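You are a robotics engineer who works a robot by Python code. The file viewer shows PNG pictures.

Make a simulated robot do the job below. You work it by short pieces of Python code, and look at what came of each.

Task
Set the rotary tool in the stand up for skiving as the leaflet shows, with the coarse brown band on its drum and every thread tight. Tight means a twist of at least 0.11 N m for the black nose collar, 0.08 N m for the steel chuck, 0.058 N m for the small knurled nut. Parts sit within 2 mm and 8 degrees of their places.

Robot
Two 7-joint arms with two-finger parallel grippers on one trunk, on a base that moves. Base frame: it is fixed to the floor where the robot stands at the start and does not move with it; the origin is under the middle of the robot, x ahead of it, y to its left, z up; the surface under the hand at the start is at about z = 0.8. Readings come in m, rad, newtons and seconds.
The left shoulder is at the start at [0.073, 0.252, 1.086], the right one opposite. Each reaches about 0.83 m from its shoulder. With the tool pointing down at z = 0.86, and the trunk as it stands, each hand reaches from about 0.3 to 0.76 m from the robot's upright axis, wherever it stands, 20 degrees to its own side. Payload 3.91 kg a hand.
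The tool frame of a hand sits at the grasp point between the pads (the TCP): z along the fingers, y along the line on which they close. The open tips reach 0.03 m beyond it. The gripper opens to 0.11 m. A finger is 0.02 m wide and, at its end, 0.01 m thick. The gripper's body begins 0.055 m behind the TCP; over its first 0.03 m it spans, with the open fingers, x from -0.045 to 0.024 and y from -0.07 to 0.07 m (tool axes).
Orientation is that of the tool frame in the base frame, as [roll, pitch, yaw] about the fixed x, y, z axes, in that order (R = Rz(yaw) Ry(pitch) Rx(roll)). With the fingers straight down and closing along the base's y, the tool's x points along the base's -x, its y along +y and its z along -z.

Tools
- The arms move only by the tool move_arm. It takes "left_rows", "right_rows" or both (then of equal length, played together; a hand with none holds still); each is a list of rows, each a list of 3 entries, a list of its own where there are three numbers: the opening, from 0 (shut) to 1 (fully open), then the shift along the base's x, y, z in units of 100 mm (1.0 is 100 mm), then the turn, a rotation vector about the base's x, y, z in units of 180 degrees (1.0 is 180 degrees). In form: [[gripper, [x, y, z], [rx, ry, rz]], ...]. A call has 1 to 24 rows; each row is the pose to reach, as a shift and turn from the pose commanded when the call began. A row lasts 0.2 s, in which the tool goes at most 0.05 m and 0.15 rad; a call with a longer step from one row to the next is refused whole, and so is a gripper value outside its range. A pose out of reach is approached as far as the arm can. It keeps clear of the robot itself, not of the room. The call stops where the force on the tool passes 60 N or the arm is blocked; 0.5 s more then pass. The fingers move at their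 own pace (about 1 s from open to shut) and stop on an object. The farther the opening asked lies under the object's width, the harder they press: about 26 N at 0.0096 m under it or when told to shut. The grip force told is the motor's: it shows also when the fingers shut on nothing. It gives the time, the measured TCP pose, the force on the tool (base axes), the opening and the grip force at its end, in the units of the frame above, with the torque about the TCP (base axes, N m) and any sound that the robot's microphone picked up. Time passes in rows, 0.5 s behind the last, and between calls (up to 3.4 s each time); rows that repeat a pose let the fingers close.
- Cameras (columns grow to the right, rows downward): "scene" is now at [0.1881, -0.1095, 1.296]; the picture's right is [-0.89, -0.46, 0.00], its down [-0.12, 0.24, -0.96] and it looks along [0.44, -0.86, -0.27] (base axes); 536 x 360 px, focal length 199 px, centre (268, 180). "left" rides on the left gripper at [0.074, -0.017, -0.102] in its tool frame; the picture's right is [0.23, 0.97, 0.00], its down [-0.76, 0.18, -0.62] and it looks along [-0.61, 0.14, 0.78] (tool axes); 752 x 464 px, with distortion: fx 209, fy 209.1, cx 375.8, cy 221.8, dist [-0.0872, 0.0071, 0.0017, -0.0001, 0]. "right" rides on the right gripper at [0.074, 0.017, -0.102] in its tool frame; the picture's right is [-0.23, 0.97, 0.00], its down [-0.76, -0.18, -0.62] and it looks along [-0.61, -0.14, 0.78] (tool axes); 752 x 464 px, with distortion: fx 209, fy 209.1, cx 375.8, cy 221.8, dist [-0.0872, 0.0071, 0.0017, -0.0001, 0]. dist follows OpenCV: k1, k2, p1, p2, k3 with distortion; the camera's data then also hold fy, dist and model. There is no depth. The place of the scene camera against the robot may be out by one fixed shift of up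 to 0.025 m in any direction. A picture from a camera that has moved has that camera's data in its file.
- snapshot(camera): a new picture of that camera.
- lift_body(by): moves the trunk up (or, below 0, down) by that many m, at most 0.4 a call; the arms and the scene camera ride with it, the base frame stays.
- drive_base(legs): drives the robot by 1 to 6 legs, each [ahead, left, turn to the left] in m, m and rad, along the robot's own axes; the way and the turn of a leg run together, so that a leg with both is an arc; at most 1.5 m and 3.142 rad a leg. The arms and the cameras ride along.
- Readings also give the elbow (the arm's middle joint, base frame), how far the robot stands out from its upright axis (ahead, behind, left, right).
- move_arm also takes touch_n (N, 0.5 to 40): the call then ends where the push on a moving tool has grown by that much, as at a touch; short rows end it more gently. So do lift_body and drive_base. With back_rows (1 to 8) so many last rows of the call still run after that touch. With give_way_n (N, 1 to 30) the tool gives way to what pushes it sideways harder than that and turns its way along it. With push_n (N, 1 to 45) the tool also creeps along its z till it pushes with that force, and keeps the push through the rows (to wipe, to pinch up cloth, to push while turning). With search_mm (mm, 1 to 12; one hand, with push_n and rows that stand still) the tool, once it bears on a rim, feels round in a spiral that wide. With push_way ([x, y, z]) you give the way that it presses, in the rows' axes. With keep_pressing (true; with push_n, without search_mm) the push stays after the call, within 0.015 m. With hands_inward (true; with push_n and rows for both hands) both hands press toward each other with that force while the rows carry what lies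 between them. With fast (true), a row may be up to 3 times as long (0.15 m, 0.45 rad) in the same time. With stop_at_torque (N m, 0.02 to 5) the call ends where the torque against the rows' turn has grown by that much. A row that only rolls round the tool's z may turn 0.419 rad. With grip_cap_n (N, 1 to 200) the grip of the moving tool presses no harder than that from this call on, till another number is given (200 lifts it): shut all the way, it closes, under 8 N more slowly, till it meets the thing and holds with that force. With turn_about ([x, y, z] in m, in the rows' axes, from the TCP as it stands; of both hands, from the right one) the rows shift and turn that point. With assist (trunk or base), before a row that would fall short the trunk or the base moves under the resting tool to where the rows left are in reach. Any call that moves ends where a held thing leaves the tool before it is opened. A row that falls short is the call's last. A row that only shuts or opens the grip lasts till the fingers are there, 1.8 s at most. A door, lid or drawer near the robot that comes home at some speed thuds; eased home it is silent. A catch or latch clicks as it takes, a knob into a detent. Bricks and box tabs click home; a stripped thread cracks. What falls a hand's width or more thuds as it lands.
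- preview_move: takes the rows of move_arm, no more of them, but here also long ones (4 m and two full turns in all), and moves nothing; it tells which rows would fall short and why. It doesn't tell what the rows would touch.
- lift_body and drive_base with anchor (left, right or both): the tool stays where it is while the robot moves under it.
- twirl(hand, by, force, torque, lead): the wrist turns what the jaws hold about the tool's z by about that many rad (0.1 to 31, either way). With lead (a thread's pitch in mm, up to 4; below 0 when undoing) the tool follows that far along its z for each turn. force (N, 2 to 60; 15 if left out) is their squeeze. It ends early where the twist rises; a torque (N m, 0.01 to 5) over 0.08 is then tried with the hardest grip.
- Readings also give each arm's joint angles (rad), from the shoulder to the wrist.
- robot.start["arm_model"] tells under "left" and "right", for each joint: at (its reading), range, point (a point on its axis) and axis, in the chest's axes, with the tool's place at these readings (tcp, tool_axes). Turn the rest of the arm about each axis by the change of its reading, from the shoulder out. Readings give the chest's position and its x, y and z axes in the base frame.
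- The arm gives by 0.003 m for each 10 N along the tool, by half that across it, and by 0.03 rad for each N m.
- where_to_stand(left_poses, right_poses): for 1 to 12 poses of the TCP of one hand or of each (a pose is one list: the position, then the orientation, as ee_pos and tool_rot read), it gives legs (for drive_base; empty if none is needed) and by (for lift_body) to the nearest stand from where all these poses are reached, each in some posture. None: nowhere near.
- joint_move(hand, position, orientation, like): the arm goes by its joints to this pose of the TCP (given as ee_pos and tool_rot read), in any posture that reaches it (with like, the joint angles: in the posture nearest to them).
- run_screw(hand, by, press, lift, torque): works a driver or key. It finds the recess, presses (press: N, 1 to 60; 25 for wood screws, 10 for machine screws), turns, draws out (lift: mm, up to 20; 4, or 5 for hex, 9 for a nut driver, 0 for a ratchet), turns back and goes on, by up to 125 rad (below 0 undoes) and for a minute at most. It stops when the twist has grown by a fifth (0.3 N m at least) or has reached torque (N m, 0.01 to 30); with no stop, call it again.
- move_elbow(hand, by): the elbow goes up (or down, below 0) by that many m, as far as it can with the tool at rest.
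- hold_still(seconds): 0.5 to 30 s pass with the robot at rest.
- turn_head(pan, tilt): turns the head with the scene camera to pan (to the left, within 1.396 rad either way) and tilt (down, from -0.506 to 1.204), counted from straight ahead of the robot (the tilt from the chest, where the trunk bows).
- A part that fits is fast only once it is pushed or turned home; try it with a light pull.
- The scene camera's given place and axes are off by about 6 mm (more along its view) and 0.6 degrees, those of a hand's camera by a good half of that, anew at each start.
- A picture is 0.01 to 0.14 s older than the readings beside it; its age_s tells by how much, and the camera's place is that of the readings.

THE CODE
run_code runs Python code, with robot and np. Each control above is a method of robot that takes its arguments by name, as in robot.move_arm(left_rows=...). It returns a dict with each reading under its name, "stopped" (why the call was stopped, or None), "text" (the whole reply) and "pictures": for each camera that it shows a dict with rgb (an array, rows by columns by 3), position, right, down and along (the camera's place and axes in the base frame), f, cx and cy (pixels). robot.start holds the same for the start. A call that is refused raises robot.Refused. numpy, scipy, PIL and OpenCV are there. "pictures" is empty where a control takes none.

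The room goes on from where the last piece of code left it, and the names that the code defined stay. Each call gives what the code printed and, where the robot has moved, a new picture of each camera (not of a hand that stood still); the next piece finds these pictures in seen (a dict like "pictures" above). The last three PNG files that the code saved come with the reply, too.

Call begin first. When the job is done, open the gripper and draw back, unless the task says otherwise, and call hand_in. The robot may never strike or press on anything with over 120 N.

Request:
begin()

```text
The code runs in /workdir/runs/start0.
t: 0.0
left_ee_pos: [0.3597, -0.0616, 1.2229]
left_tool_rot: [3.141, -0.001, -3.141]
left_wrist_force: [0.5, 1.0, 0.7]
left_torque: [-0.02, 0.05, -0.03]
left_opening: 0.1101
left_gripper_force: 0.1
left_joint angles: [2.66, -0.038, -1.162, 1.354, -1.059, 2.011, -1.515]
left_elbow: [0.3486, 0.2123, 1.2716]
right_ee_pos: [0.2829, -0.4351, 1.2165]
right_tool_rot: [3.141, 0.003, 3.141]
right_wrist_force: [0.4, 0.0, -0.4]
right_torque: [0.0, 0.02, 0.0]
right_opening: 0.1101
right_gripper_force: 0.1
right_joint angles: [0.979, 2.173, 0.185, 1.892, 2.363, -1.946, 0.396]
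right_elbow: [0.0168, -0.52, 1.2719]
trunk travel left (down, up): [-0.35, 0.164]
robot x, y, heading: [0.0026, 0.0014, -0.003]
stands out: [0.432, 0.306, 0.314, 0.601]
chest position: [0.0562, -0.001, 1.0976]
chest axes: [[0.8595, 0.0, -0.5112], [0.0, 1.0, 0.0], [0.5112, 0.0, 0.8595]]
head pan, tilt: [-1.096, 0.271]
at 0 s; pictures: scene, right, left
```

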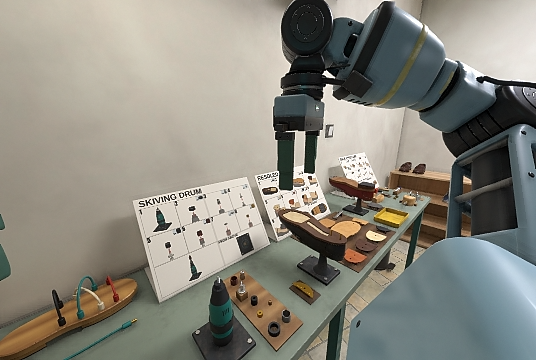

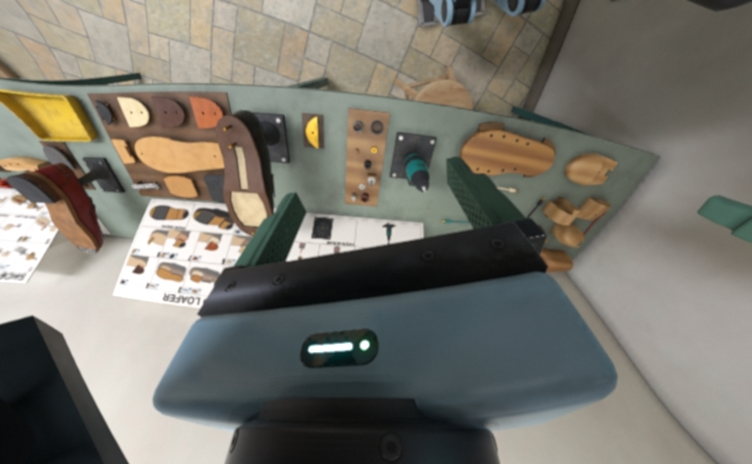

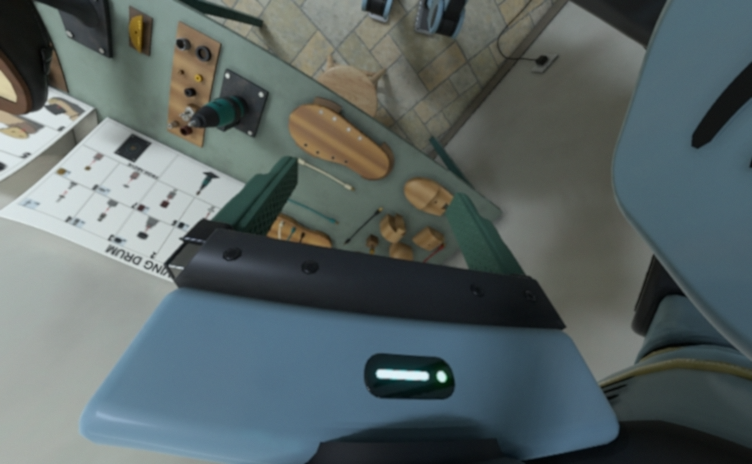

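```python
import numpy as np, cv2, os, time
from PIL import Image
print(os.getcwd())
s=robot.start
for k,v in s.items():
    if k not in('pictures','text'): print(k,v)
for c,p in s['pictures'].items():
    print(c,{k:v for k,v in p.items() if k!='rgb'})
def crop(p,x0,y0,x1,y1,sc=4,name='c.png'):
    a=p['rgb'] if isinstance(p,dict) else p
    im=cv2.resize(np.ascontiguousarray(a[y0:y1,x0:x1]),None,fx=sc,fy=sc,interpolation=cv2.INTER_CUBIC)
    Image.fromarray(im).save(name)
crop(s['pictures']['scene'],120,160,340,360,5,'a.png')
crop(s['pictures']['right'],290,80,460,260,5,'b.png')
```

```text
/workdir/runs/start0
stopped None
t 0.0
left_ee_pos [0.3597, -0.0616, 1.2229]
left_tool_rot [3.141, -0.001, -3.141]
left_wrist_force [0.5, 1.0, 0.7]
left_torque [-0.02, 0.05, -0.03]
left_opening 0.1101
left_gripper_force 0.1
left_joint angles [2.66, -0.038, -1.162, 1.354, -1.059, 2.011, -1.515]
left_elbow [0.3486, 0.2123, 1.2716]
right_ee_pos [0.2829, -0.4351, 1.2165]
right_tool_rot [3.141, 0.003, 3.141]
right_wrist_force [0.4, 0.0, -0.4]
right_torque [0.0, 0.02, 0.0]
right_opening 0.1101
right_gripper_force 0.1
right_joint angles [0.979, 2.173, 0.185, 1.892, 2.363, -1.946, 0.396]
right_elbow [0.0168, -0.52, 1.2719]
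trunk travel left (down, up) [-0.35, 0.164]
robot x, y, heading [0.0026, 0.0014, -0.003]
stands out [0.432, 0.306, 0.314, 0.601]
chest position [0.0562, -0.001, 1.0976]
chest axes [[0.8595, 0.0, -0.5112], [0.0, 1.0, 0.0], [0.5112, 0.0, 0.8595]]
head pan, tilt [-1.096, 0.271]
arm_model {'left': {'at': [2.65918, -0.0384, -1.16204, 1.35403, -1.05976, 2.00992, -1.51582], 'range': [[-1.15192, 2.96706], [-0.40143, 2.56563], [-2.56563, 2.56563], [0.03491, 2.51327], [-2.86234, 2.86234], [-2.00713, 2.00713], [-3.00197, 3.00197]], 'point': [[0.02, 0.182, 0.0], [0.02, 0.252, 0.0], [0.0663, 0.2482, 0.0884], [0.1632, 0.2117, 0.2992], [0.1536, 0.1277, 0.3576], [0.0992, -0.0611, 0.4286], [0.1273, -0.0611, 0.3813]], 'axis': [[0.0, -1.0, 0.0], [-0.8859, 0.0, 0.4639], [-0.4635, 0.0384, -0.8853], [0.8058, -0.3972, -0.4392], [0.2602, 0.9037, -0.34], [0.8581, -0.055, 0.5106], [-0.5113, 0.0001, 0.8594]], 'slides': [False, False, False, False, False, False, False], 'tcp': [0.1964, -0.0611, 0.2653], 'tool_axes': [[-0.8594, 0.0, -0.5113], [0.0, 1.0, -0.0001], [0.5113, -0.0001, -0.8594]]}, 'right': {'at': [0.97878, 2.17346, 0.18466, 1.89229, 2.36265, -1.94552, 0.39636], 'range': [[-1.15192, 2.96706], [-0.40143, 2.56563], [-2.56563, 2.56563], [0.03491, 2.51327], [-2.86234, 2.86234], [-2.00713, 2.00713], [-3.00197, 3.00197]], 'point': [[0.02, -0.182, 0.0], [0.02, -0.252, 0.0], [-0.027, -0.3343, 0.0316], [-0.1238, -0.5231, 0.1323], [-0.0791, -0.5102, 0.2239], [0.0358, -0.4352, 0.3815], [0.0639, -0.4352, 0.3342]], 'axis': [[0.0, -1.0, 0.0], [-0.5581, 0.0, -0.8298], [-0.4703, -0.8239, 0.3163], [-0.7745, 0.5572, 0.2996], [0.55, 0.359, 0.7541], [0.3316, -0.9226, 0.1973], [0.5119, 0.0003, -0.859]], 'slides': [False, False, False, False, False, False, False], 'tcp': [0.133, -0.4352, 0.2182], 'tool_axes':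 [[-0.859, 0.0003, -0.5119], [0.0001, 1.0, 0.0004], [0.5119, 0.0003, -0.859]]}}
scene {'position': array([ 0.1881, -0.1095,  1.296 ]), 'right': array([-0.8894, -0.457 ,  0.    ]), 'down': array([-0.1221,  0.2376, -0.9637]), 'along': array([ 0.4404, -0.8571, -0.2671]), 'f': 199.0, 'cx': 268.0, 'cy': 180.0, 'age_s': 0.023}
right {'position': array([ 0.2075, -0.4177,  1.317 ]), 'right': array([0.2266, 0.974 , 0.0023]), 'down': array([ 0.7605, -0.1783,  0.6243]), 'along': array([ 0.6085, -0.1396, -0.7811]), 'f': 209.0, 'cx': 375.8, 'cy': 221.8, 'fy': 209.1, 'dist': array([-0.0872,  0.0071,  0.0017, -0.0001,  0.    ]), 'model': 'radial', 'age_s': 0.048}
left {'position': array([ 0.2856, -0.078 ,  1.3264]), 'right': array([-0.227 ,  0.9738, -0.001 ]), 'down': array([0.7609, 0.178 , 0.6241]), 'along': array([ 0.608 ,  0.1408, -0.7813]), 'f': 209.0, 'cx': 375.8, 'cy': 221.8, 'fy': 209.1, 'dist': array([-0.0872,  0.0071,  0.0017, -0.0001,  0.    ]), 'model': 'radial', 'age_s': 0.021}
at 0 s; pictures: a.png, b.png
```

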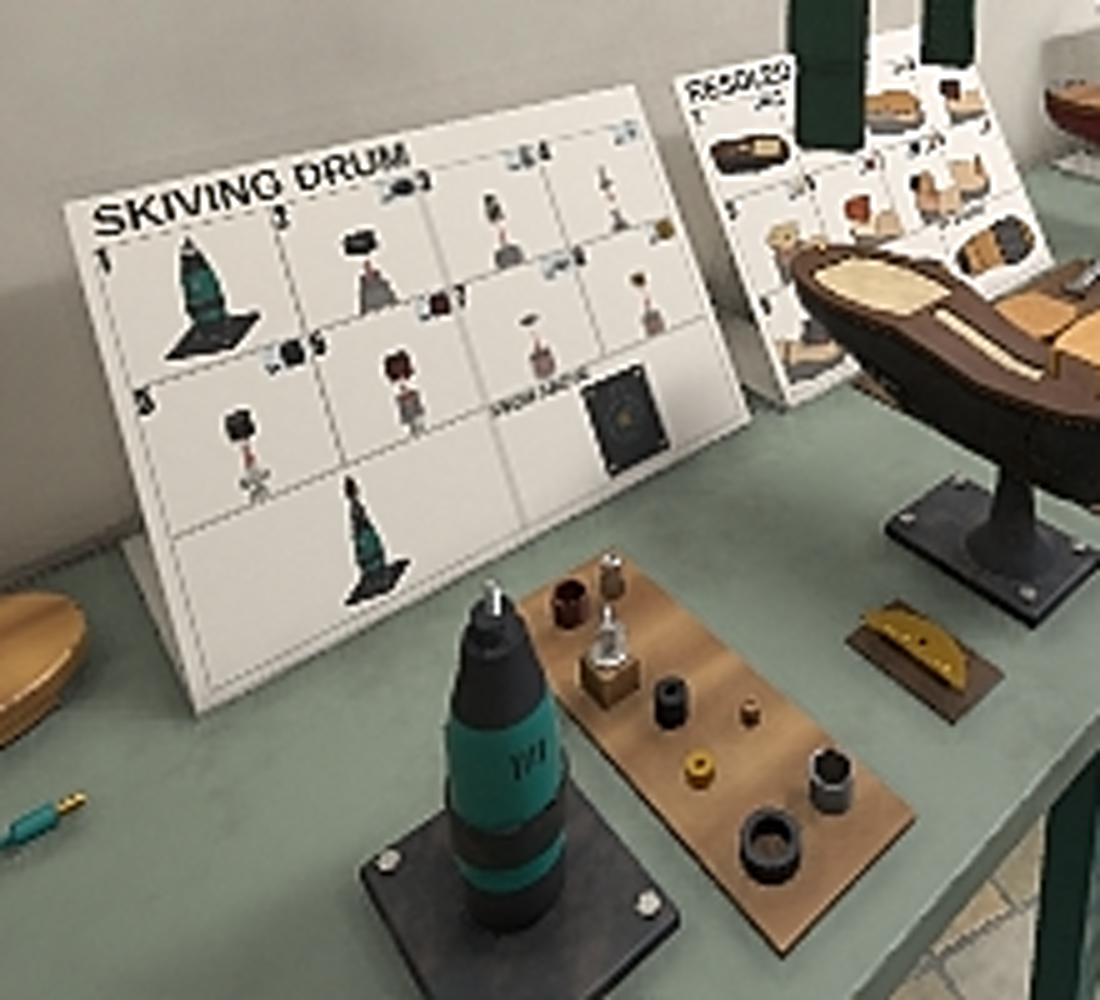

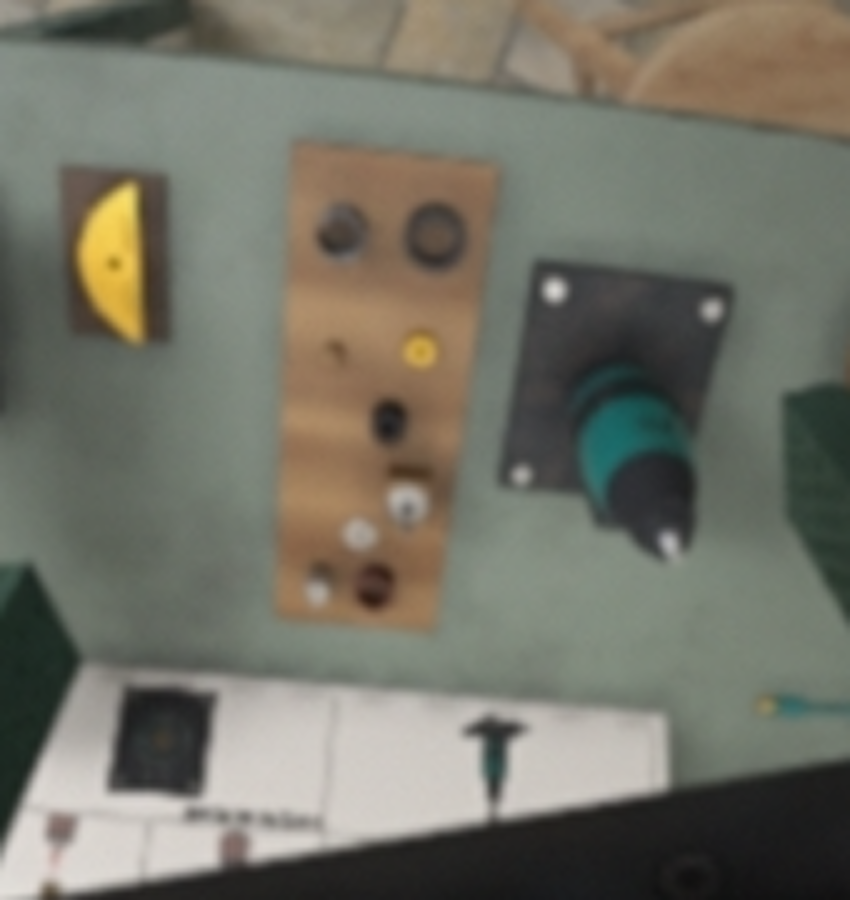

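```python
from scipy.spatial.transform import Rotation as Rot
def Kof(p):
    return np.array([[p['f'],0,p['cx']],[0,p.get('fy',p['f']),p['cy']],[0,0,1.]]), np.array(p.get('dist',np.zeros(5)),float)
def Rof(p):
    R=np.array([p['right'],p['down'],p['along']]).T
    u,_,vt=np.linalg.svd(R); return u@vt
def ray(p,u,v):
    K,d=Kof(p)
    n=cv2.undistortPointsIter(np.array([[[u,v]]],float),K,d,None,None,(3,100,1e-9))[0,0]
    r=Rof(p)@np.array([n[0],n[1],1]); return np.array(p['position'],float),r/np.linalg.norm(r)
def onz(p,u,v,z):
    o,r=ray(p,u,v); return o+r*(z-o[2])/r[2]
def proj(p,X):
    K,d=Kof(p); X=np.atleast_2d(X).astype(float)
    Xc=(X-p['position'])@Rof(p)
    uv,_=cv2.projectPoints(Xc,np.zeros(3),np.zeros(3),K,d); return uv[:,0]
def tri(obs):
    A=np.zeros((3,3));b=np.zeros(3);rs=[]
    for p,u,v in obs:
        o,r=ray(p,u,v);M=np.eye(3)-np.outer(r,r);A+=M;b+=M@o;rs.append((o,M))
    X=np.linalg.solve(A,b)
    return X,[round(float(np.linalg.norm(M@(X-o))),4) for o,M in rs]
np.set_printoptions(precision=4,suppress=True,linewidth=150)
S=s['pictures']
print('tip',tri([(S['scene'],120+493/5,160+585/5),(S['right'],290+670/5,80+545/5),(S['left'],190,122)]))
print('collar',tri([(S['scene'],120+770/5,160+835/5),(S['right'],290+436/5,80+236/5),(S['left'],204,53)]))
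print('yellow',tri([(S['scene'],120+700/5,160+765/5),(S['right'],290+421/5,80+350/5),(S['left'],199,78)]))
print('leaf LL',tri([(S['scene'],120+198/5,160+715/5),(S['right'],290+668/5,80+712/5)]))
print('leaf LR',tri([(S['scene'],120+750/5,160+420/5),(S['right'],290+85/5,80+662/5),(S['left'],108,118)]))
print('leaf UR',tri([(S['scene'],120+635/5,160+87/5),(S['left'],0,213)]))
for u,v in [(290+295/5,80+140/5),(290+497/5,80+160/5),(290+435/5,80+630/5),(290+278/5,80+617/5),(240,84),(420,101),(660,156)]:
    print(onz(S['right'],u,v,0.8))
```

```text
tip (array([ 0.4246, -0.3694,  0.9814]), [0.0158, 0.0099, 0.0076])
collar (array([ 0.3321, -0.4383,  0.823 ]), [0.0122, 0.0057, 0.0093])
yellow (array([ 0.3824, -0.4577,  0.821 ]), [0.0108, 0.0051, 0.0078])
leaf LL (array([ 0.6431, -0.3621,  0.82  ]), [0.0098, 0.0098])
leaf LR (array([ 0.4709, -0.661 ,  0.8849]), [0.0073, 0.0023, 0.0058])
leaf UR (array([ 0.6075, -0.7396,  1.0921]), [0.0064, 0.0064])
[ 0.2766 -0.4945  0.8   ]
[ 0.3059 -0.4076  0.8   ]
[ 0.5522 -0.493   0.8   ]
[ 0.5218 -0.5815  0.8   ]
[ 0.1652 -0.7119  0.8   ]
[ 0.2977 -0.3366  0.8   ]
[0.5545 0.3837 0.8   ]
at 0 s; pictures: none, as the robot has not moved
```

```python
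r=robot.turn_head(pan=-0.6,tilt=0.3)
print(r['text'])
p=robot.snapshot(camera='scene')['pictures']['scene']
crop(p,0,0,536,360,2,'a.png')
r=robot.turn_head(pan=0.0,tilt=0.6)
p2=robot.snapshot(camera='scene')['pictures']['scene']
crop(p2,0,0,536,360,2,'b.png')
print({k:v for k,v in p.items() if k!='rgb'})
```

```text
t: 1.7
left_ee_pos: [0.3597, -0.0616, 1.2229]
left_tool_rot: [3.141, -0.001, -3.141]
left_wrist_force: [-0.8, -0.3, 0.0]
left_torque: [0.0, -0.04, 0.01]
left_opening: 0.1101
left_gripper_force: 0.1
left_joint angles: [2.66, -0.038, -1.162, 1.354, -1.059, 2.011, -1.515]
left_elbow: [0.3486, 0.2123, 1.2716]
right_ee_pos: [0.2829, -0.4351, 1.2165]
right_tool_rot: [3.141, 0.003, 3.141]
right_wrist_force: [-0.2, -0.2, -0.3]
right_torque: [0.01, 0.01, 0.02]
right_opening: 0.1101
right_gripper_force: 0.1
right_joint angles: [0.979, 2.173, 0.185, 1.892, 2.363, -1.946, 0.396]
right_elbow: [0.0168, -0.52, 1.2719]
trunk travel left (down, up): [-0.35, 0.164]
robot x, y, heading: [0.0026, 0.0014, -0.003]
stands out: [0.432, 0.306, 0.314, 0.601]
chest position: [0.0562, -0.001, 1.0976]
chest axes: [[0.8595, 0.0, -0.5112], [0.0, 1.0, 0.0], [0.5112, 0.0, 0.8595]]
head pan, tilt: [-0.599, 0.3]
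{'position': array([ 0.2333, -0.0692,  1.2924]), 'right': array([-0.5636, -0.826 ,  0.    ]), 'down': array([-0.2443,  0.1667, -0.9553]), 'along': array([ 0.7891, -0.5384, -0.2957]), 'f': 199.0, 'cx': 268.0, 'cy': 180.0, 'age_s': 0.025}
at 3 s; pictures: scene, a.png, b.png
```

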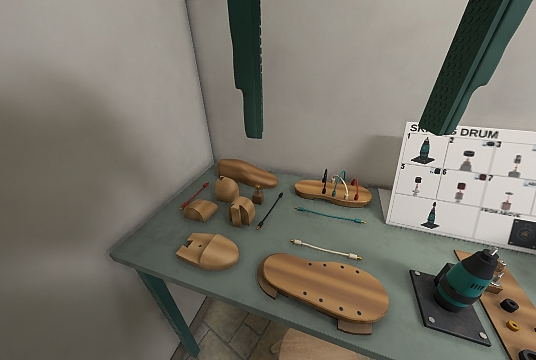

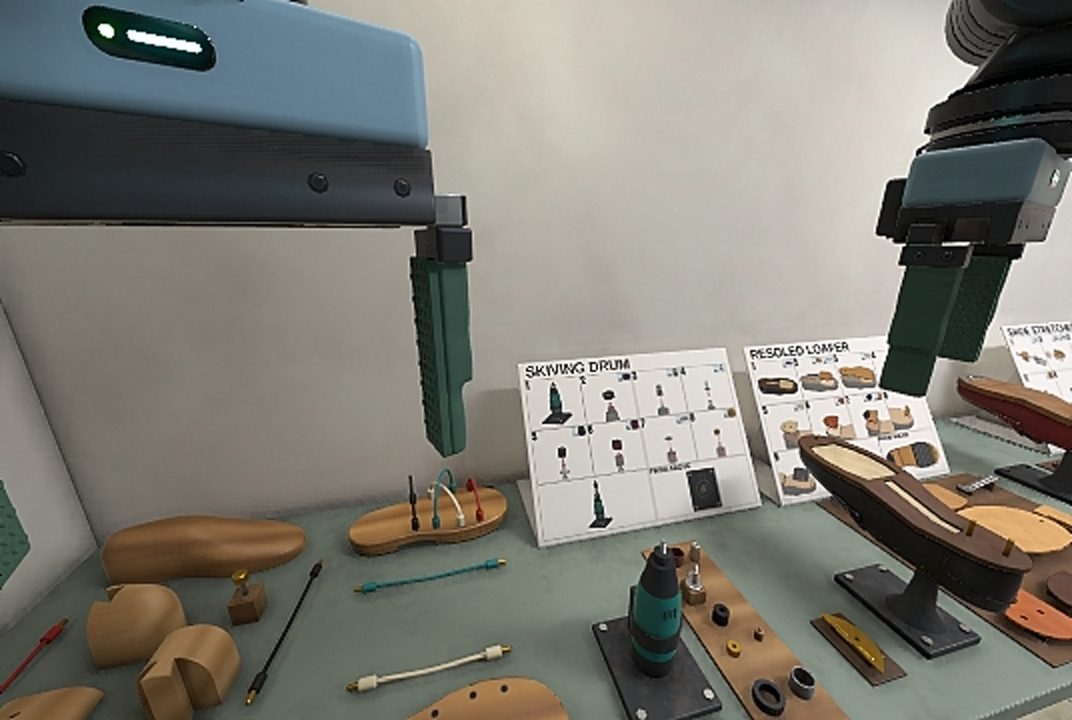

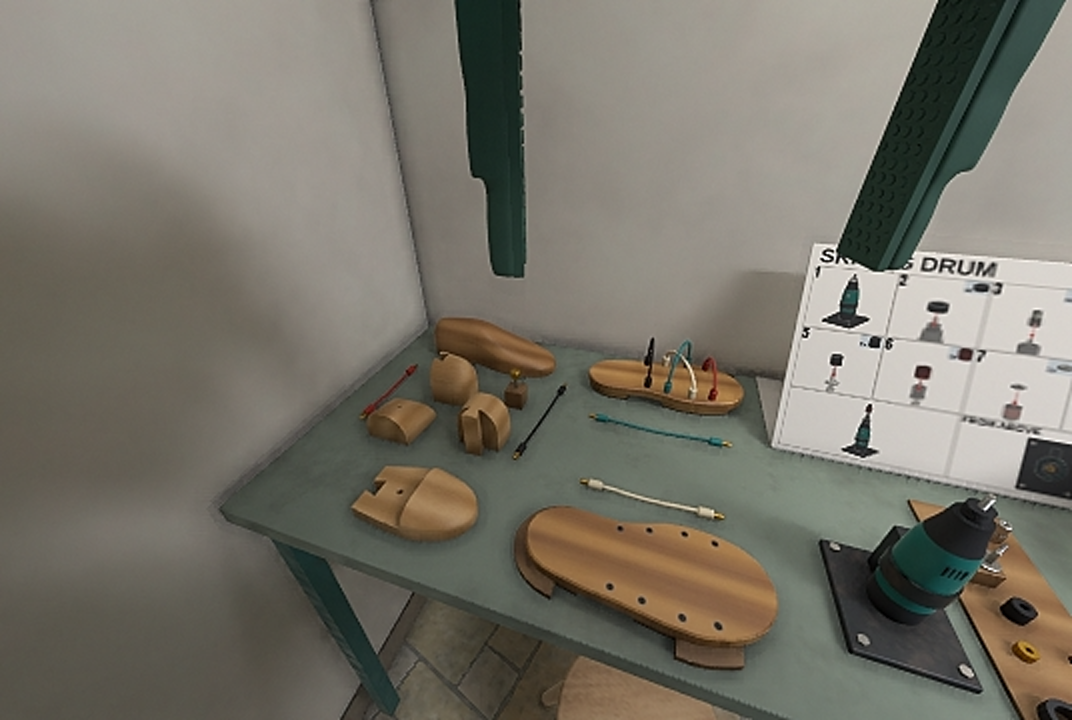

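```python
print('wheels',onz(S['right'],455,22,0.05),onz(S['right'],520,12,0.05),onz(S['left'],377,18,0.05),onz(S['left'],440,30,0.05))
print('stool',tri([(S['right'],440,79),(S['left'],350,68)]), onz(S['left'],350,68,0.45), onz(S['left'],385,72,0.0),onz(S['left'],330,52,0.0),onz(S['right'],402,78,0),onz(S['right'],449,68,0))
print('leg',onz(S['right'],326,81,0.0),onz(S['left'],262,22,0.0))
for uv in [(159.6,303),(270,244)]: print(onz(S['scene'],*uv,0.8))
for uv in [(270,273),(381,254)]: print(onz(p,*uv,0.8))
r=robot.turn_head(pan=-0.6,tilt=1.15)
p3=robot.snapshot(camera='scene')['pictures']['scene']
crop(p3,0,0,536,360,2,'a.png')
```

```text
wheels [ 0.1103 -0.0112  0.05  ] [0.1135 0.3048 0.05  ] [ 0.0969 -0.1175  0.05  ] [0.0683 0.1842 0.05  ]
stool (array([ 0.3167, -0.1748,  0.3353]), [0.0042, 0.0042]) [ 0.3167 -0.1643  0.45  ] [ 0.3098 -0.0233  0.    ] [ 0.2818 -0.322   0.    ] [ 0.3021 -0.2921  0.    ] [ 0.3048 -0.039   0.    ]
leg [ 0.2207 -0.6943  0.    ] [ 0.2104 -0.6752  0.    ]
[ 0.6765 -0.3747  0.8   ]
[ 0.5252 -0.7845  0.8   ]
[ 0.6773 -0.3802  0.8   ]
[ 0.5194 -0.7844  0.8   ]
at 4 s; pictures: scene, a.png
```

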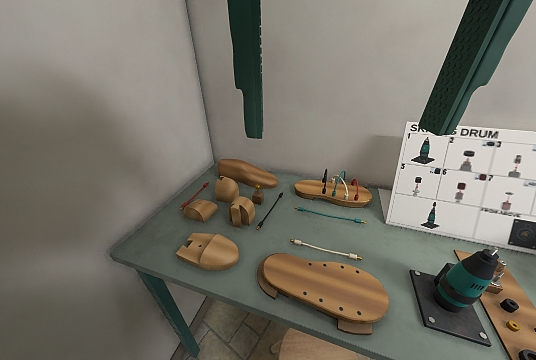

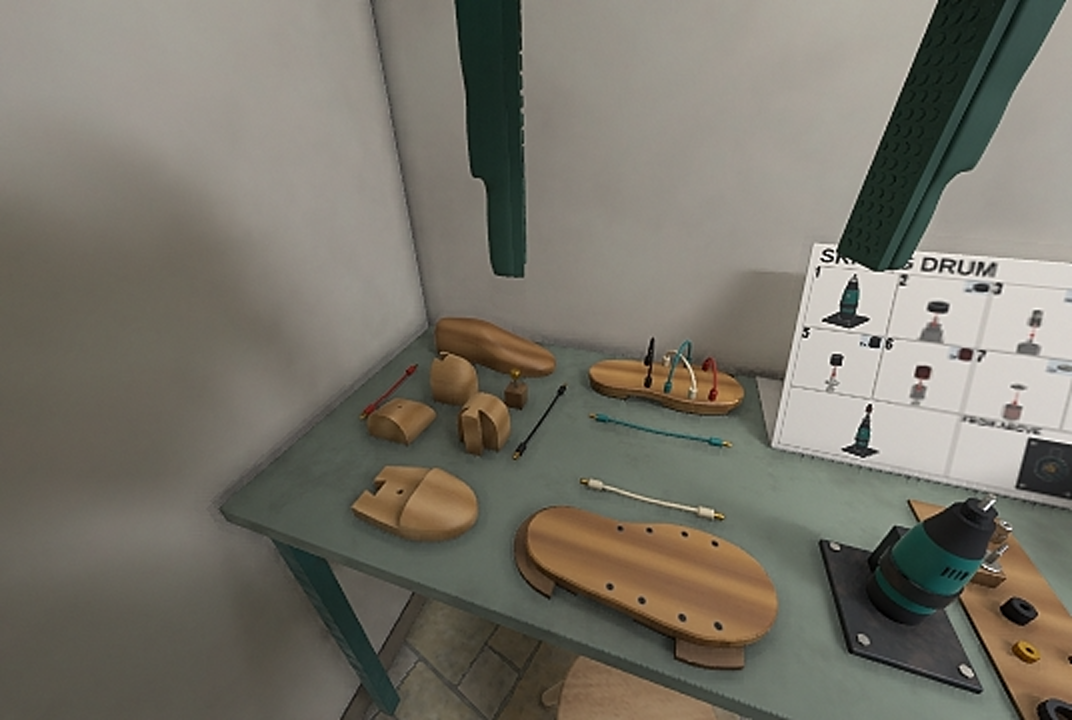

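```python
print(r['text'])
```

```text
t: 4.1
left_ee_pos: [0.3597, -0.0616, 1.2229]
left_tool_rot: [3.141, -0.001, -3.141]
left_wrist_force: [0.4, -0.2, 0.5]
left_torque: [0.01, -0.01, -0.03]
left_opening: 0.1101
left_gripper_force: 0.0
left_joint angles: [2.66, -0.038, -1.162, 1.354, -1.059, 2.011, -1.515]
left_elbow: [0.3486, 0.2123, 1.2716]
right_ee_pos: [0.2829, -0.4351, 1.2165]
right_tool_rot: [3.141, 0.003, 3.141]
right_wrist_force: [1.0, 0.5, 0.1]
right_torque: [-0.01, 0.03, -0.04]
right_opening: 0.1101
right_gripper_force: 0.0
right_joint angles: [0.979, 2.173, 0.185, 1.892, 2.363, -1.946, 0.396]
right_elbow: [0.0168, -0.52, 1.2719]
trunk travel left (down, up): [-0.35, 0.164]
robot x, y, heading: [0.0026, 0.0014, -0.003]
stands out: [0.432, 0.306, 0.314, 0.601]
chest position: [0.0562, -0.001, 1.0976]
chest axes: [[0.8595, 0.0, -0.5112], [0.0, 1.0, 0.0], [0.5112, 0.0, 0.8595]]
head pan, tilt: [-0.03, 0.585]
cut short: leg 1
at 4 s; pictures: none, as the robot has not moved
```

```python
last={'r':r}
def upd(r):
    if isinstance(r,dict) and 'left_ee_pos' in r: last['r']=r
    return r
def pose(h,r=None):
    r=r or last['r']
    return np.array(r[h+'_ee_pos'],float), Rot.from_euler('xyz',r[h+'_tool_rot']).as_matrix()
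grip={'left':1.0,'right':1.0}
def brief(r,h):
    extra=[l for l in r['text'].split('\n') if not any(l.startswith(k) for k in('t:','left_','right_','trunk travel','robot x','stands out','chest','head pan'))]
    print(h,'t',r['t'],'pos',r[h+'_ee_pos'],'rot',r[h+'_tool_rot'],'F',r[h+'_wrist_force'],'T',r[h+'_torque'],'open',r[h+'_opening'],'gf',r[h+'_gripper_force'],'stopped',r['stopped'],extra)
def Rdown(yaw=0.,pitch=0.,roll=0.):
    # fingers down, camera toward the robot; yaw about base z; pitch>0 swings the fingers forward
    R0=np.diag([-1.,1,-1])
    return Rot.from_euler('z',yaw).as_matrix()@Rot.from_euler('y',-pitch).as_matrix()@R0@Rot.from_euler('z',roll).as_matrix()
def mkrows(dp,rv,g,step=0.03,astep=0.12,nmin=1):
    n=int(max(nmin,np.ceil(np.linalg.norm(dp)/step),np.ceil(np.linalg.norm(rv)/astep)))
    return [[float(g),(np.array(dp)*10*(i+1)/n).tolist(),(np.array(rv)/np.pi*(i+1)/n).tolist()] for i in range(n)]
def rel(h,dp=(0,0,0),rv=(0,0,0),g=None,step=0.03,astep=0.12,hold=0,show=True,nmin=1,**kw):
    if g is not None: grip[h]=g
    rows=mkrows(np.array(dp,float),np.array(rv,float),grip[h],step,astep,nmin)
    rows+= [rows[-1]]*hold
    r=upd(robot.move_arm(**{h+'_rows':rows},**kw))
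    if show: brief(r,h)
    return r
def goto(h,P=None,R=None,g=None,step=0.03,astep=0.12,show=True,**kw):
    for it in range(6):
        p0,R0=pose(h)
        dp=np.zeros(3) if P is None else np.array(P,float)-p0
        rv=np.zeros(3) if R is None else Rot.from_matrix(R@R0.T).as_rotvec()
        n=max(np.linalg.norm(dp)/step,np.linalg.norm(rv)/astep)
        if n>22:
            f=22/n*0.999
            r=rel(h,dp*f,rv*f,g,step,astep,show=False,**kw)
            if r['stopped'] or 'short' in r['text']: brief(r,h); return r
        else:
            return rel(h,dp,rv,g,step,astep,show=show,**kw)
def prev(h,P,R):
    p0,R0=pose(h)
    rows=mkrows(np.array(P)-p0,Rot.from_matrix(R@R0.T).as_rotvec(),grip[h],0.05,0.25)
    t=robot.preview_move(**{h+'_rows':rows})['text']; print(t); return t
def snap(c): return robot.snapshot(camera=c)['pictures'][c]
prev('left',[0.36,0.18,1.18],Rdown())
r=goto('left',[0.36,0.18,1.18],Rdown())
print(r['text'])
r=upd(robot.turn_head(pan=-0.5,tilt=1.15));print(r['head pan, tilt'])
p3=snap('scene');crop(p3,0,0,536,360,2,'a.png')
```

```text
every row is in reach
left t 6.3 pos [0.3596, 0.1804, 1.1806] rot [-3.14, 0.001, 3.14] F [0.5, 0.3, 1.0] T [-0.02, 0.02, 0.03] open 0.1101 gf 0.0 stopped None ["left joints allow a turn about the tool's z of: [1.222, -4.887]"]
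t: 6.3
left_ee_pos: [0.3596, 0.1804, 1.1806]
left_tool_rot: [-3.14, 0.001, 3.14]
left_wrist_force: [0.5, 0.3, 1.0]
left_torque: [-0.02, 0.02, 0.03]
left_opening: 0.1101
left_gripper_force: 0.0
left_joint angles: [2.644, 0.717, -1.26, 1.946, -0.899, 1.981, -1.702]
left_elbow: [0.2991, 0.45, 1.2323]
right_ee_pos: [0.2827, -0.435, 1.2167]
right_tool_rot: [3.141, 0.003, 3.141]
right_wrist_force: [-0.2, -0.1, 0.8]
right_torque: [-0.03, -0.01, -0.01]
right_opening: 0.1101
right_gripper_force: 0.0
right_joint angles: [0.979, 2.175, 0.187, 1.888, 2.365, -1.948, 0.394]
right_elbow: [0.0168, -0.52, 1.2719]
left joints allow a turn about the tool's z of: [1.222, -4.887]
trunk travel left (down, up): [-0.35, 0.164]
robot x, y, heading: [0.0026, 0.0014, -0.003]
stands out: [0.407, 0.307, 0.521, 0.601]
chest position: [0.0564, -0.0001, 1.0948]
chest axes: [[0.8589, -0.0001, -0.5122], [0.0001, 1.0, -0.0001], [0.5122, 0.0, 0.8589]]
head pan, tilt: [-0.03, 0.585]
[-0.497, 1.148]
at 8 s; pictures: scene, left, a.png
```

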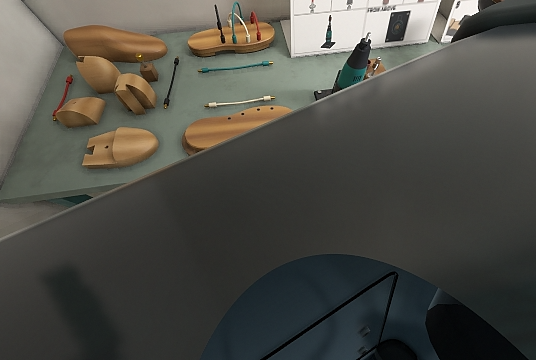

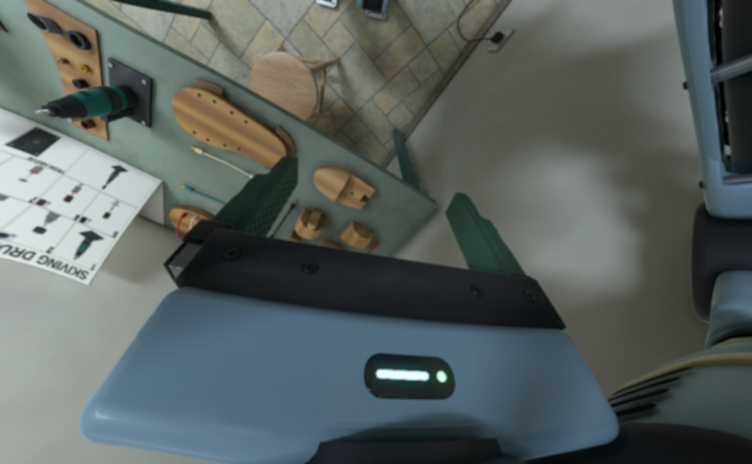

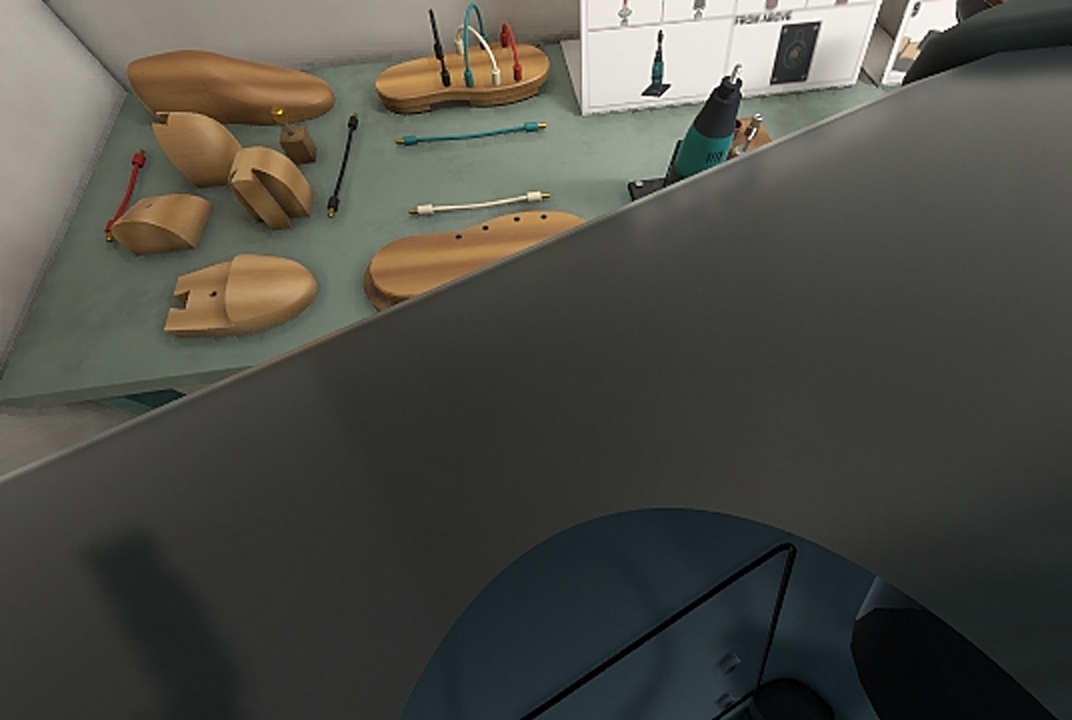

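```python
L=seen['left']
print('wall',onz(L,510,0,0),onz(L,385,165,0))
r=upd(robot.turn_head(pan=-0.3,tilt=0.3))
r=upd(robot.drive_base(legs=[[-0.07,-0.17,0]]));print(r['robot x, y, heading'],r['stopped'],r['text'].split('head pan')[-1])
r=upd(robot.drive_base(legs=[[0,0,-0.345]]));print(r['text'])
```

```text
wall [-0.1475  0.7031  0.    ] [0.8105 0.3457 0.    ]
[-0.0724, -0.1721, -0.003] None , tilt: [-0.302, 0.298]
t: 13.3
left_ee_pos: [0.3301, -0.1259, 1.1805]
left_tool_rot: [3.14, 0.0, 2.787]
left_wrist_force: [0.5, -0.3, -1.1]
left_torque: [-0.02, -0.03, 0.03]
left_opening: 0.1101
left_gripper_force: 0.0
left_joint angles: [2.644, 0.716, -1.262, 1.944, -0.899, 1.983, -1.702]
left_elbow: [0.3664, 0.1482, 1.2297]
right_ee_pos: [0.0434, -0.6761, 1.2151]
right_tool_rot: [3.141, 0.002, 2.787]
right_wrist_force: [-0.5, 0.9, 0.5]
right_torque: [0.01, -0.01, 0.04]
right_opening: 0.1101
right_gripper_force: 0.0
right_joint angles: [0.979, 2.175, 0.187, 1.888, 2.365, -1.948, 0.394]
right_elbow: [-0.2337, -0.6647, 1.2731]
trunk travel left (down, up): [-0.349, 0.165]
robot x, y, heading: [-0.0653, -0.1725, -0.355]
stands out: [0.408, 0.306, 0.52, 0.601]
chest position: [-0.0176, -0.1904, 1.0946]
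chest axes: [[0.8055, -0.2977, -0.5123], [0.3466, 0.938, -0.0001], [0.4806, -0.1775, 0.8588]]
head pan, tilt: [-0.302, 0.298]
at 13 s; pictures: scene, right, left
```

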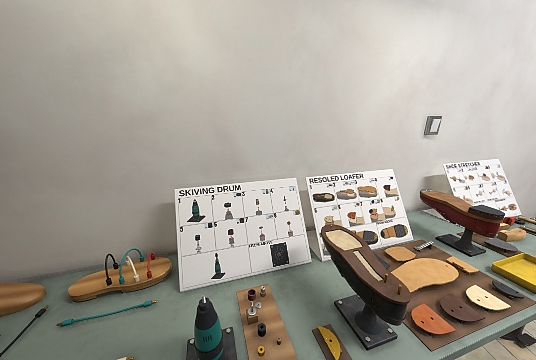

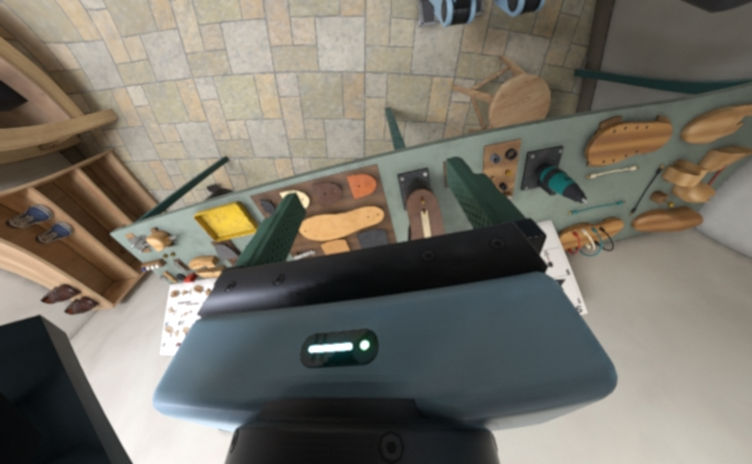

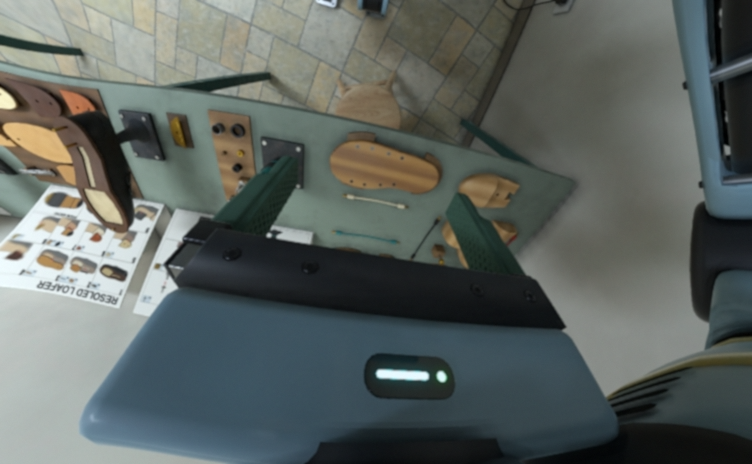

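```python
psi=-0.355; O=np.array([-0.0653,-0.1725,0]); RW=Rot.from_euler('z',psi).as_matrix()
def W(a,b,z): return O+RW@np.array([a,b,z],float)
def toW(P): return (np.array(P)-O)@RW
def Wv(a,b,z): return RW@np.array([a,b,z],float)
Q=seen['scene']
print('UL',toW(tri([(Q,174.5,188.5),(S['scene'],133.5,200.5),(L,90,283)])[0]))
print('UR',toW(tri([(Q,295.5,177.5),(S['scene'],247,177.5),(S['left'],0,213)])[0]))
print('LL',toW(tri([(Q,180,292),(S['scene'],159.6,303),(L,162,180)])[0]))
X,e=tri([(Q,204.5,297),(S['scene'],218.6,277),(S['right'],424,189),(S['left'],190,122),(L,37,112),(seen['right'],586,199)]);print('tip',toW(X),e)
print('shoe toe',toW(tri([(Q,324,228),(S['scene'],279,211)])[0]))
print(toW(pose('right')[0]),toW(pose('left')[0]))
prev('right',W(0.62,-0.15,1.10),Rdown(psi,0.75))
```

```text
UL [0.8877 0.0694 1.0751]
UR [ 0.8611 -0.3265  1.0837]
LL [0.7392 0.0709 0.8162]
tip [ 0.5297 -0.0149  0.9765] [0.0181, 0.0177, 0.0082, 0.0064, 0.0035, 0.0186]
shoe toe [ 0.6959 -0.3495  0.9824]
[ 0.277  -0.4344  1.2151] [0.3545 0.1811 1.1805]
every row is in reach
at 13 s; pictures: scene
```

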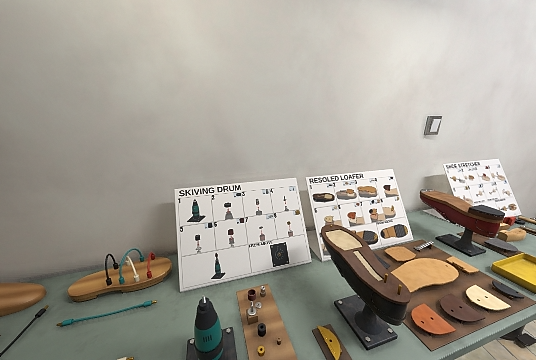

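```python
r=goto('right',W(0.45,-0.25,1.2),Rdown(psi,0.4))
r=goto('right',W(0.68,-0.13,1.10),Rdown(psi,0.85))
print(r['right_joint angles'],toW(r['right_elbow']))
p=snap('right')
def up(p,x0=0,y0=0,x1=752,y1=260,sc=2,name='a.png'):
    a=p['rgb'][y0:y1,x0:x1][::-1,::-1]
    Image.fromarray(cv2.resize(np.ascontiguousarray(a),None,fx=sc,fy=sc,interpolation=cv2.INTER_CUBIC)).save(name)
up(p)
```

```text
right t 15.5 pos [0.2687, -0.5628, 1.201] rot [-3.14, 0.393, 2.785] F [-0.1, -0.3, 0.5] T [0.01, 0.0, 0.01] open 0.1101 gf 0.1 stopped None ["right joints allow a turn about the tool's z of: [2.269, -4.014]"]
right t 17.8 pos [0.4771, -0.5376, 1.1202] rot [3.14, 0.763, 2.786] F [-0.7, -0.3, 0.6] T [-0.03, 0.01, 0.01] open 0.1101 gf 0.1 stopped None ['right hand out of reach, approached as far as the arm can: row 9 (row 9: joint 2 at its end (1 is at the shoulder); short by 0.027 m and 0.052 rad)', "right joints allow a turn about the tool's z of: [1.92, -4.014]"]
[-0.632, 2.562, 1.543, 1.648, 1.244, -1.372, 1.107] [ 0.3418 -0.4078  1.1994]
at 18 s; pictures: scene, right, a.png
```

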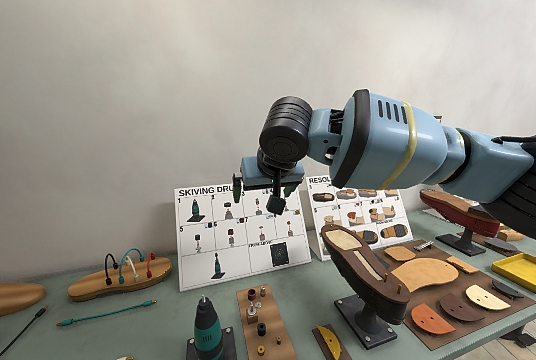

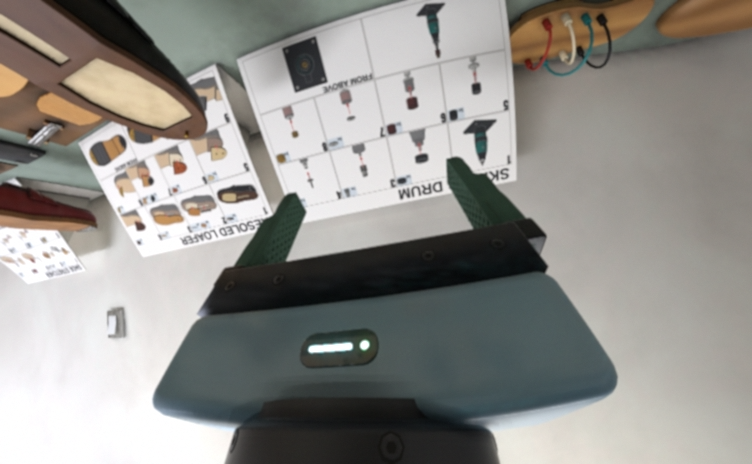

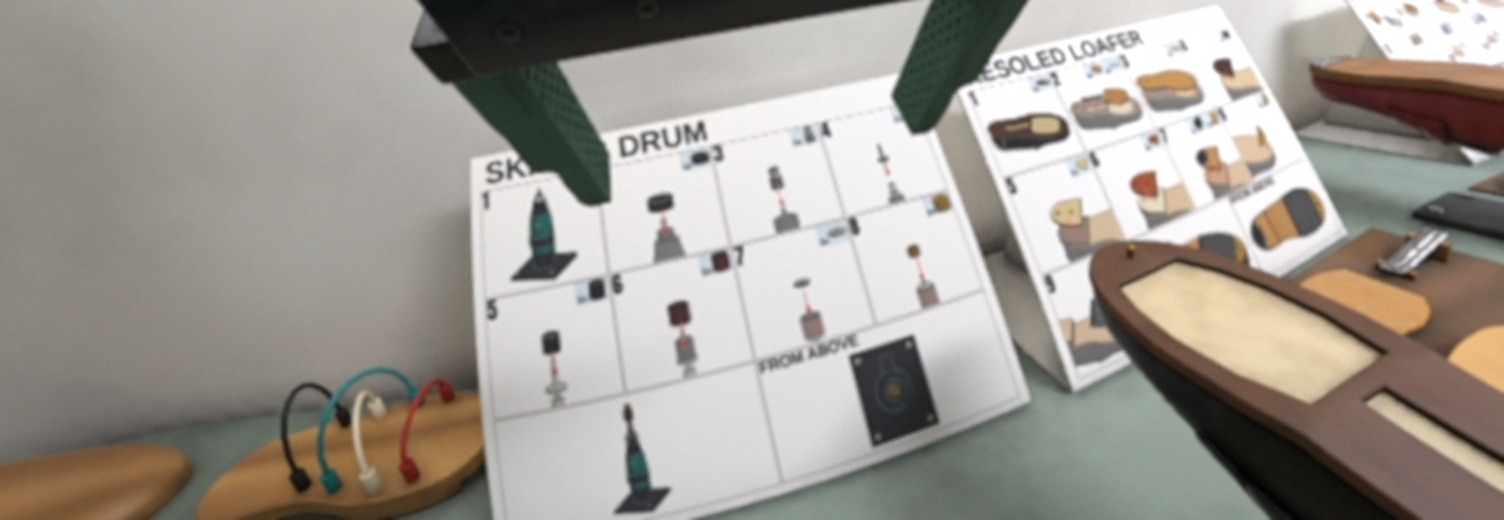

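```python
AM=robot.start['arm_model']
def chest(r=None):
    r=r or last['r']
    C=np.array(r['chest axes']); 
    return np.array(r['chest position']),C
def fk_chest(h,q):
    m=AM[h]; R=np.eye(3); t=np.zeros(3); pts=[]
    for i in range(7):
        a=np.array(m['axis'][i]);a/=np.linalg.norm(a);c=np.array(m['point'][i])
        pts.append(R@c+t)
        Ri=Rot.from_rotvec(a*(q[i]-m['at'][i])).as_matrix()
        t=R@(c-Ri@c)+t; R=R@Ri
    return R@np.array(m['tcp'])+t, R@np.array(m['tool_axes']).T, np.array(pts)
def fk(h,q,r=None):
    c,C=chest(r); P,R,pts=fk_chest(h,q)
    return c+C.T@P, C.T@R, c+pts@C
for h in('left','right'):
    P,R,pts=fk(h,last['r'][h+'_joint angles']); print(P,pose(h)[0],Rot.from_matrix(R@pose(h)[1].T).as_rotvec()); print(toW(pts))
from scipy.optimize import least_squares
def ik(h,P,R,q0,w=0.01,r=None):
    rg=np.array(AM[h]['range'])
    def f(q):
        p,Rq,_=fk(h,q,r)
        return np.r_[(p-P)*10,Rot.from_matrix(Rq@R.T).as_rotvec()*2,w*(q-q0)]
    o=least_squares(f,np.clip(q0,rg[:,0]+.03,rg[:,1]-.03),bounds=(rg[:,0]+.02,rg[:,1]-.02))
    return o.x,np.linalg.norm(o.fun[:6])
r=upd(robot.lift_body(by=0.08));print(r['text'])
```

```text
[ 0.3288 -0.1267  1.1811] [ 0.3291 -0.1271  1.1813] [-0.0019 -0.0011 -0.0006]
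[[0.068  0.1819 1.0841]
 [0.0679 0.2519 1.0841]
 [0.1327 0.3174 1.1228]
 [0.2951 0.4484 1.2306]
 [0.3288 0.3696 1.2873]
 [0.3533 0.1798 1.3712]
 [0.3533 0.1798 1.3161]]
[ 0.4768 -0.5381  1.121 ] [ 0.4771 -0.5376  1.1202] [-0.0008 -0.0015 -0.0013]
[[ 0.0682 -0.1821  1.0841]
 [ 0.0682 -0.2521  1.0841]
 [ 0.1453 -0.3068  1.1167]
 [ 0.3403 -0.4091  1.1982]
 [ 0.4091 -0.3374  1.2243]
 [ 0.5039 -0.1543  1.2581]
 [ 0.5419 -0.1543  1.2184]]
t: 19.4
left_ee_pos: [0.3318, -0.1282, 1.2596]
left_tool_rot: [3.139, -0.004, 2.789]
left_wrist_force: [0.7, 0.3, 0.0]
left_torque: [0.0, 0.01, -0.01]
left_opening: 0.1101
left_gripper_force: 0.1
left_joint angles: [2.464, 0.695, -1.239, 1.899, -0.955, 2.011, -1.73]
left_elbow: [0.3591, 0.1441, 1.3003]
right_ee_pos: [0.4574, -0.5311, 1.2648]
right_tool_rot: [3.134, 0.88, 2.78]
right_wrist_force: [-0.5, 0.0, 0.7]
right_torque: [0.02, 0.01, -0.01]
right_opening: 0.1101
right_gripper_force: 0.2
right_joint angles: [-0.649, 2.559, 1.532, 1.648, 1.241, -1.358, 1.11]
right_elbow: [0.078, -0.6653, 1.3123]
trunk travel left (down, up): [-0.429, 0.085]
robot x, y, heading: [-0.0652, -0.1725, -0.355]
stands out: [0.648, 0.28, 0.515, 0.477]
chest position: [-0.0342, -0.1841, 1.1758]
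chest axes: [[0.8594, -0.318, -0.4004], [0.347, 0.9379, 0.0], [0.3755, -0.139, 0.9163]]
head pan, tilt: [-0.302, 0.298]
the right hand was carried 0.022 m aside
at 19 s; pictures: scene, right, left
```

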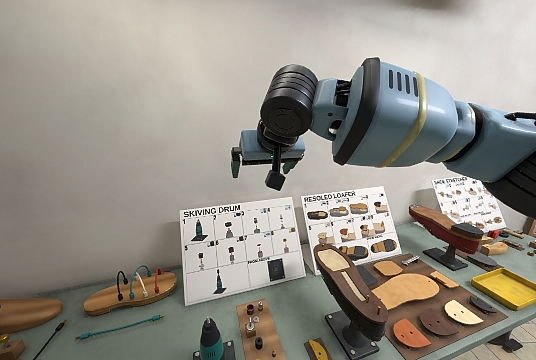

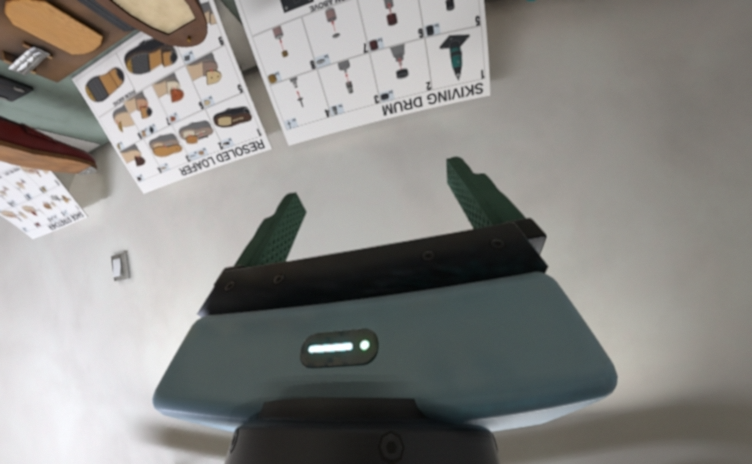

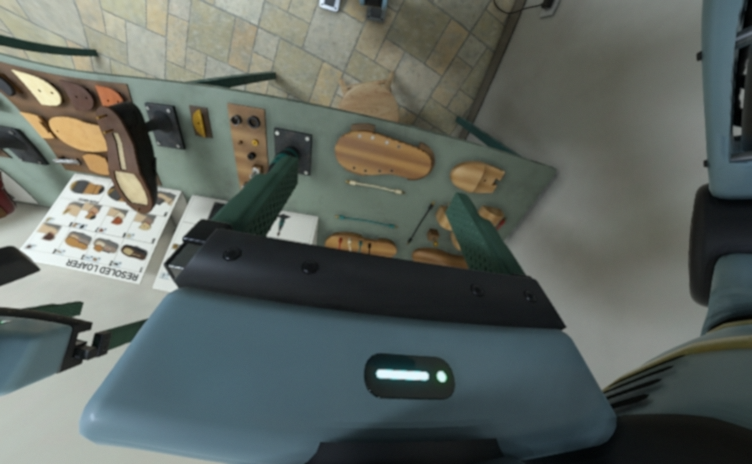

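```python
rng=np.random.default_rng(0)
def margin(h,q):
    rg=np.array(AM[h]['range']); return np.minimum(q-rg[:,0],rg[:,1]-q)
def sols(h,P,R,n=40):
    rg=np.array(AM[h]['range']); out=[]
    for k in range(n):
        q0=rng.uniform(rg[:,0],rg[:,1])
        q,e=ik(h,P,R,q0,0.001)
        if e<0.01: out.append((margin(h,q)[:6].min(),q))
    out.sort(key=lambda x:-x[0]); return out
for m,q in sols('right',W(0.52,-0.02,1.03),Rdown(psi),60)[:14]:
    print(round(m,2),q.round(2),toW(fk('right',q)[2][3]))
```

```text
0.57 [ 2.26  0.2  -1.81  1.42  1.87 -1.44  1.17] [ 0.3731 -0.2896  1.2511]
0.54 [ 2.23  0.21 -1.76  1.42  1.83 -1.47  1.17] [ 0.375  -0.2914  1.2428]
0.53 [ 2.23  0.21 -1.76  1.42 -1.31  1.47 -1.97] [ 0.375  -0.2917  1.2424]
0.52 [ 2.22  0.21 -1.75  1.42 -1.32  1.48 -1.96] [ 0.3756 -0.2922  1.2394]
0.52 [ 2.22  0.21 -1.75  1.42 -1.33  1.49 -1.96] [ 0.3757 -0.2922  1.2392]
0.5 [ 2.2   0.21 -1.72  1.42 -1.35  1.5  -1.96] [ 0.3766 -0.2931  1.2341]
0.49 [ 2.18  0.21 -1.7   1.42 -1.36  1.52 -1.96] [ 0.3774 -0.2936  1.2302]
0.48 [ 2.44  0.13 -2.08  1.42  2.12 -1.25  1.08] [ 0.3571 -0.2688  1.3023]
0.44 [ 2.14  0.22 -1.64  1.42  1.73 -1.56  1.19] [ 0.3794 -0.2947  1.2173]
0.39 [ 2.09  0.22 -1.56  1.42  1.66 -1.62  1.2 ] [ 0.3813 -0.2951  1.2019]
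0.34 [ 2.04  0.22 -1.49  1.42 -1.53  1.67 -1.94] [ 0.3825 -0.2946  1.1886]
0.29 [ 1.99  0.21 -1.43  1.42  1.56 -1.72  1.2 ] [ 0.3832 -0.2931  1.1759]
0.22 [ 1.93  0.2  -1.33  1.42 -1.66  1.79 -1.94] [ 0.3836 -0.2897  1.1571]
0.18 [ 1.89  0.19 -1.28  1.42 -1.7   1.82 -1.94] [ 0.3834 -0.287   1.1469]
at 19 s; pictures: none, as the robot has not moved
```

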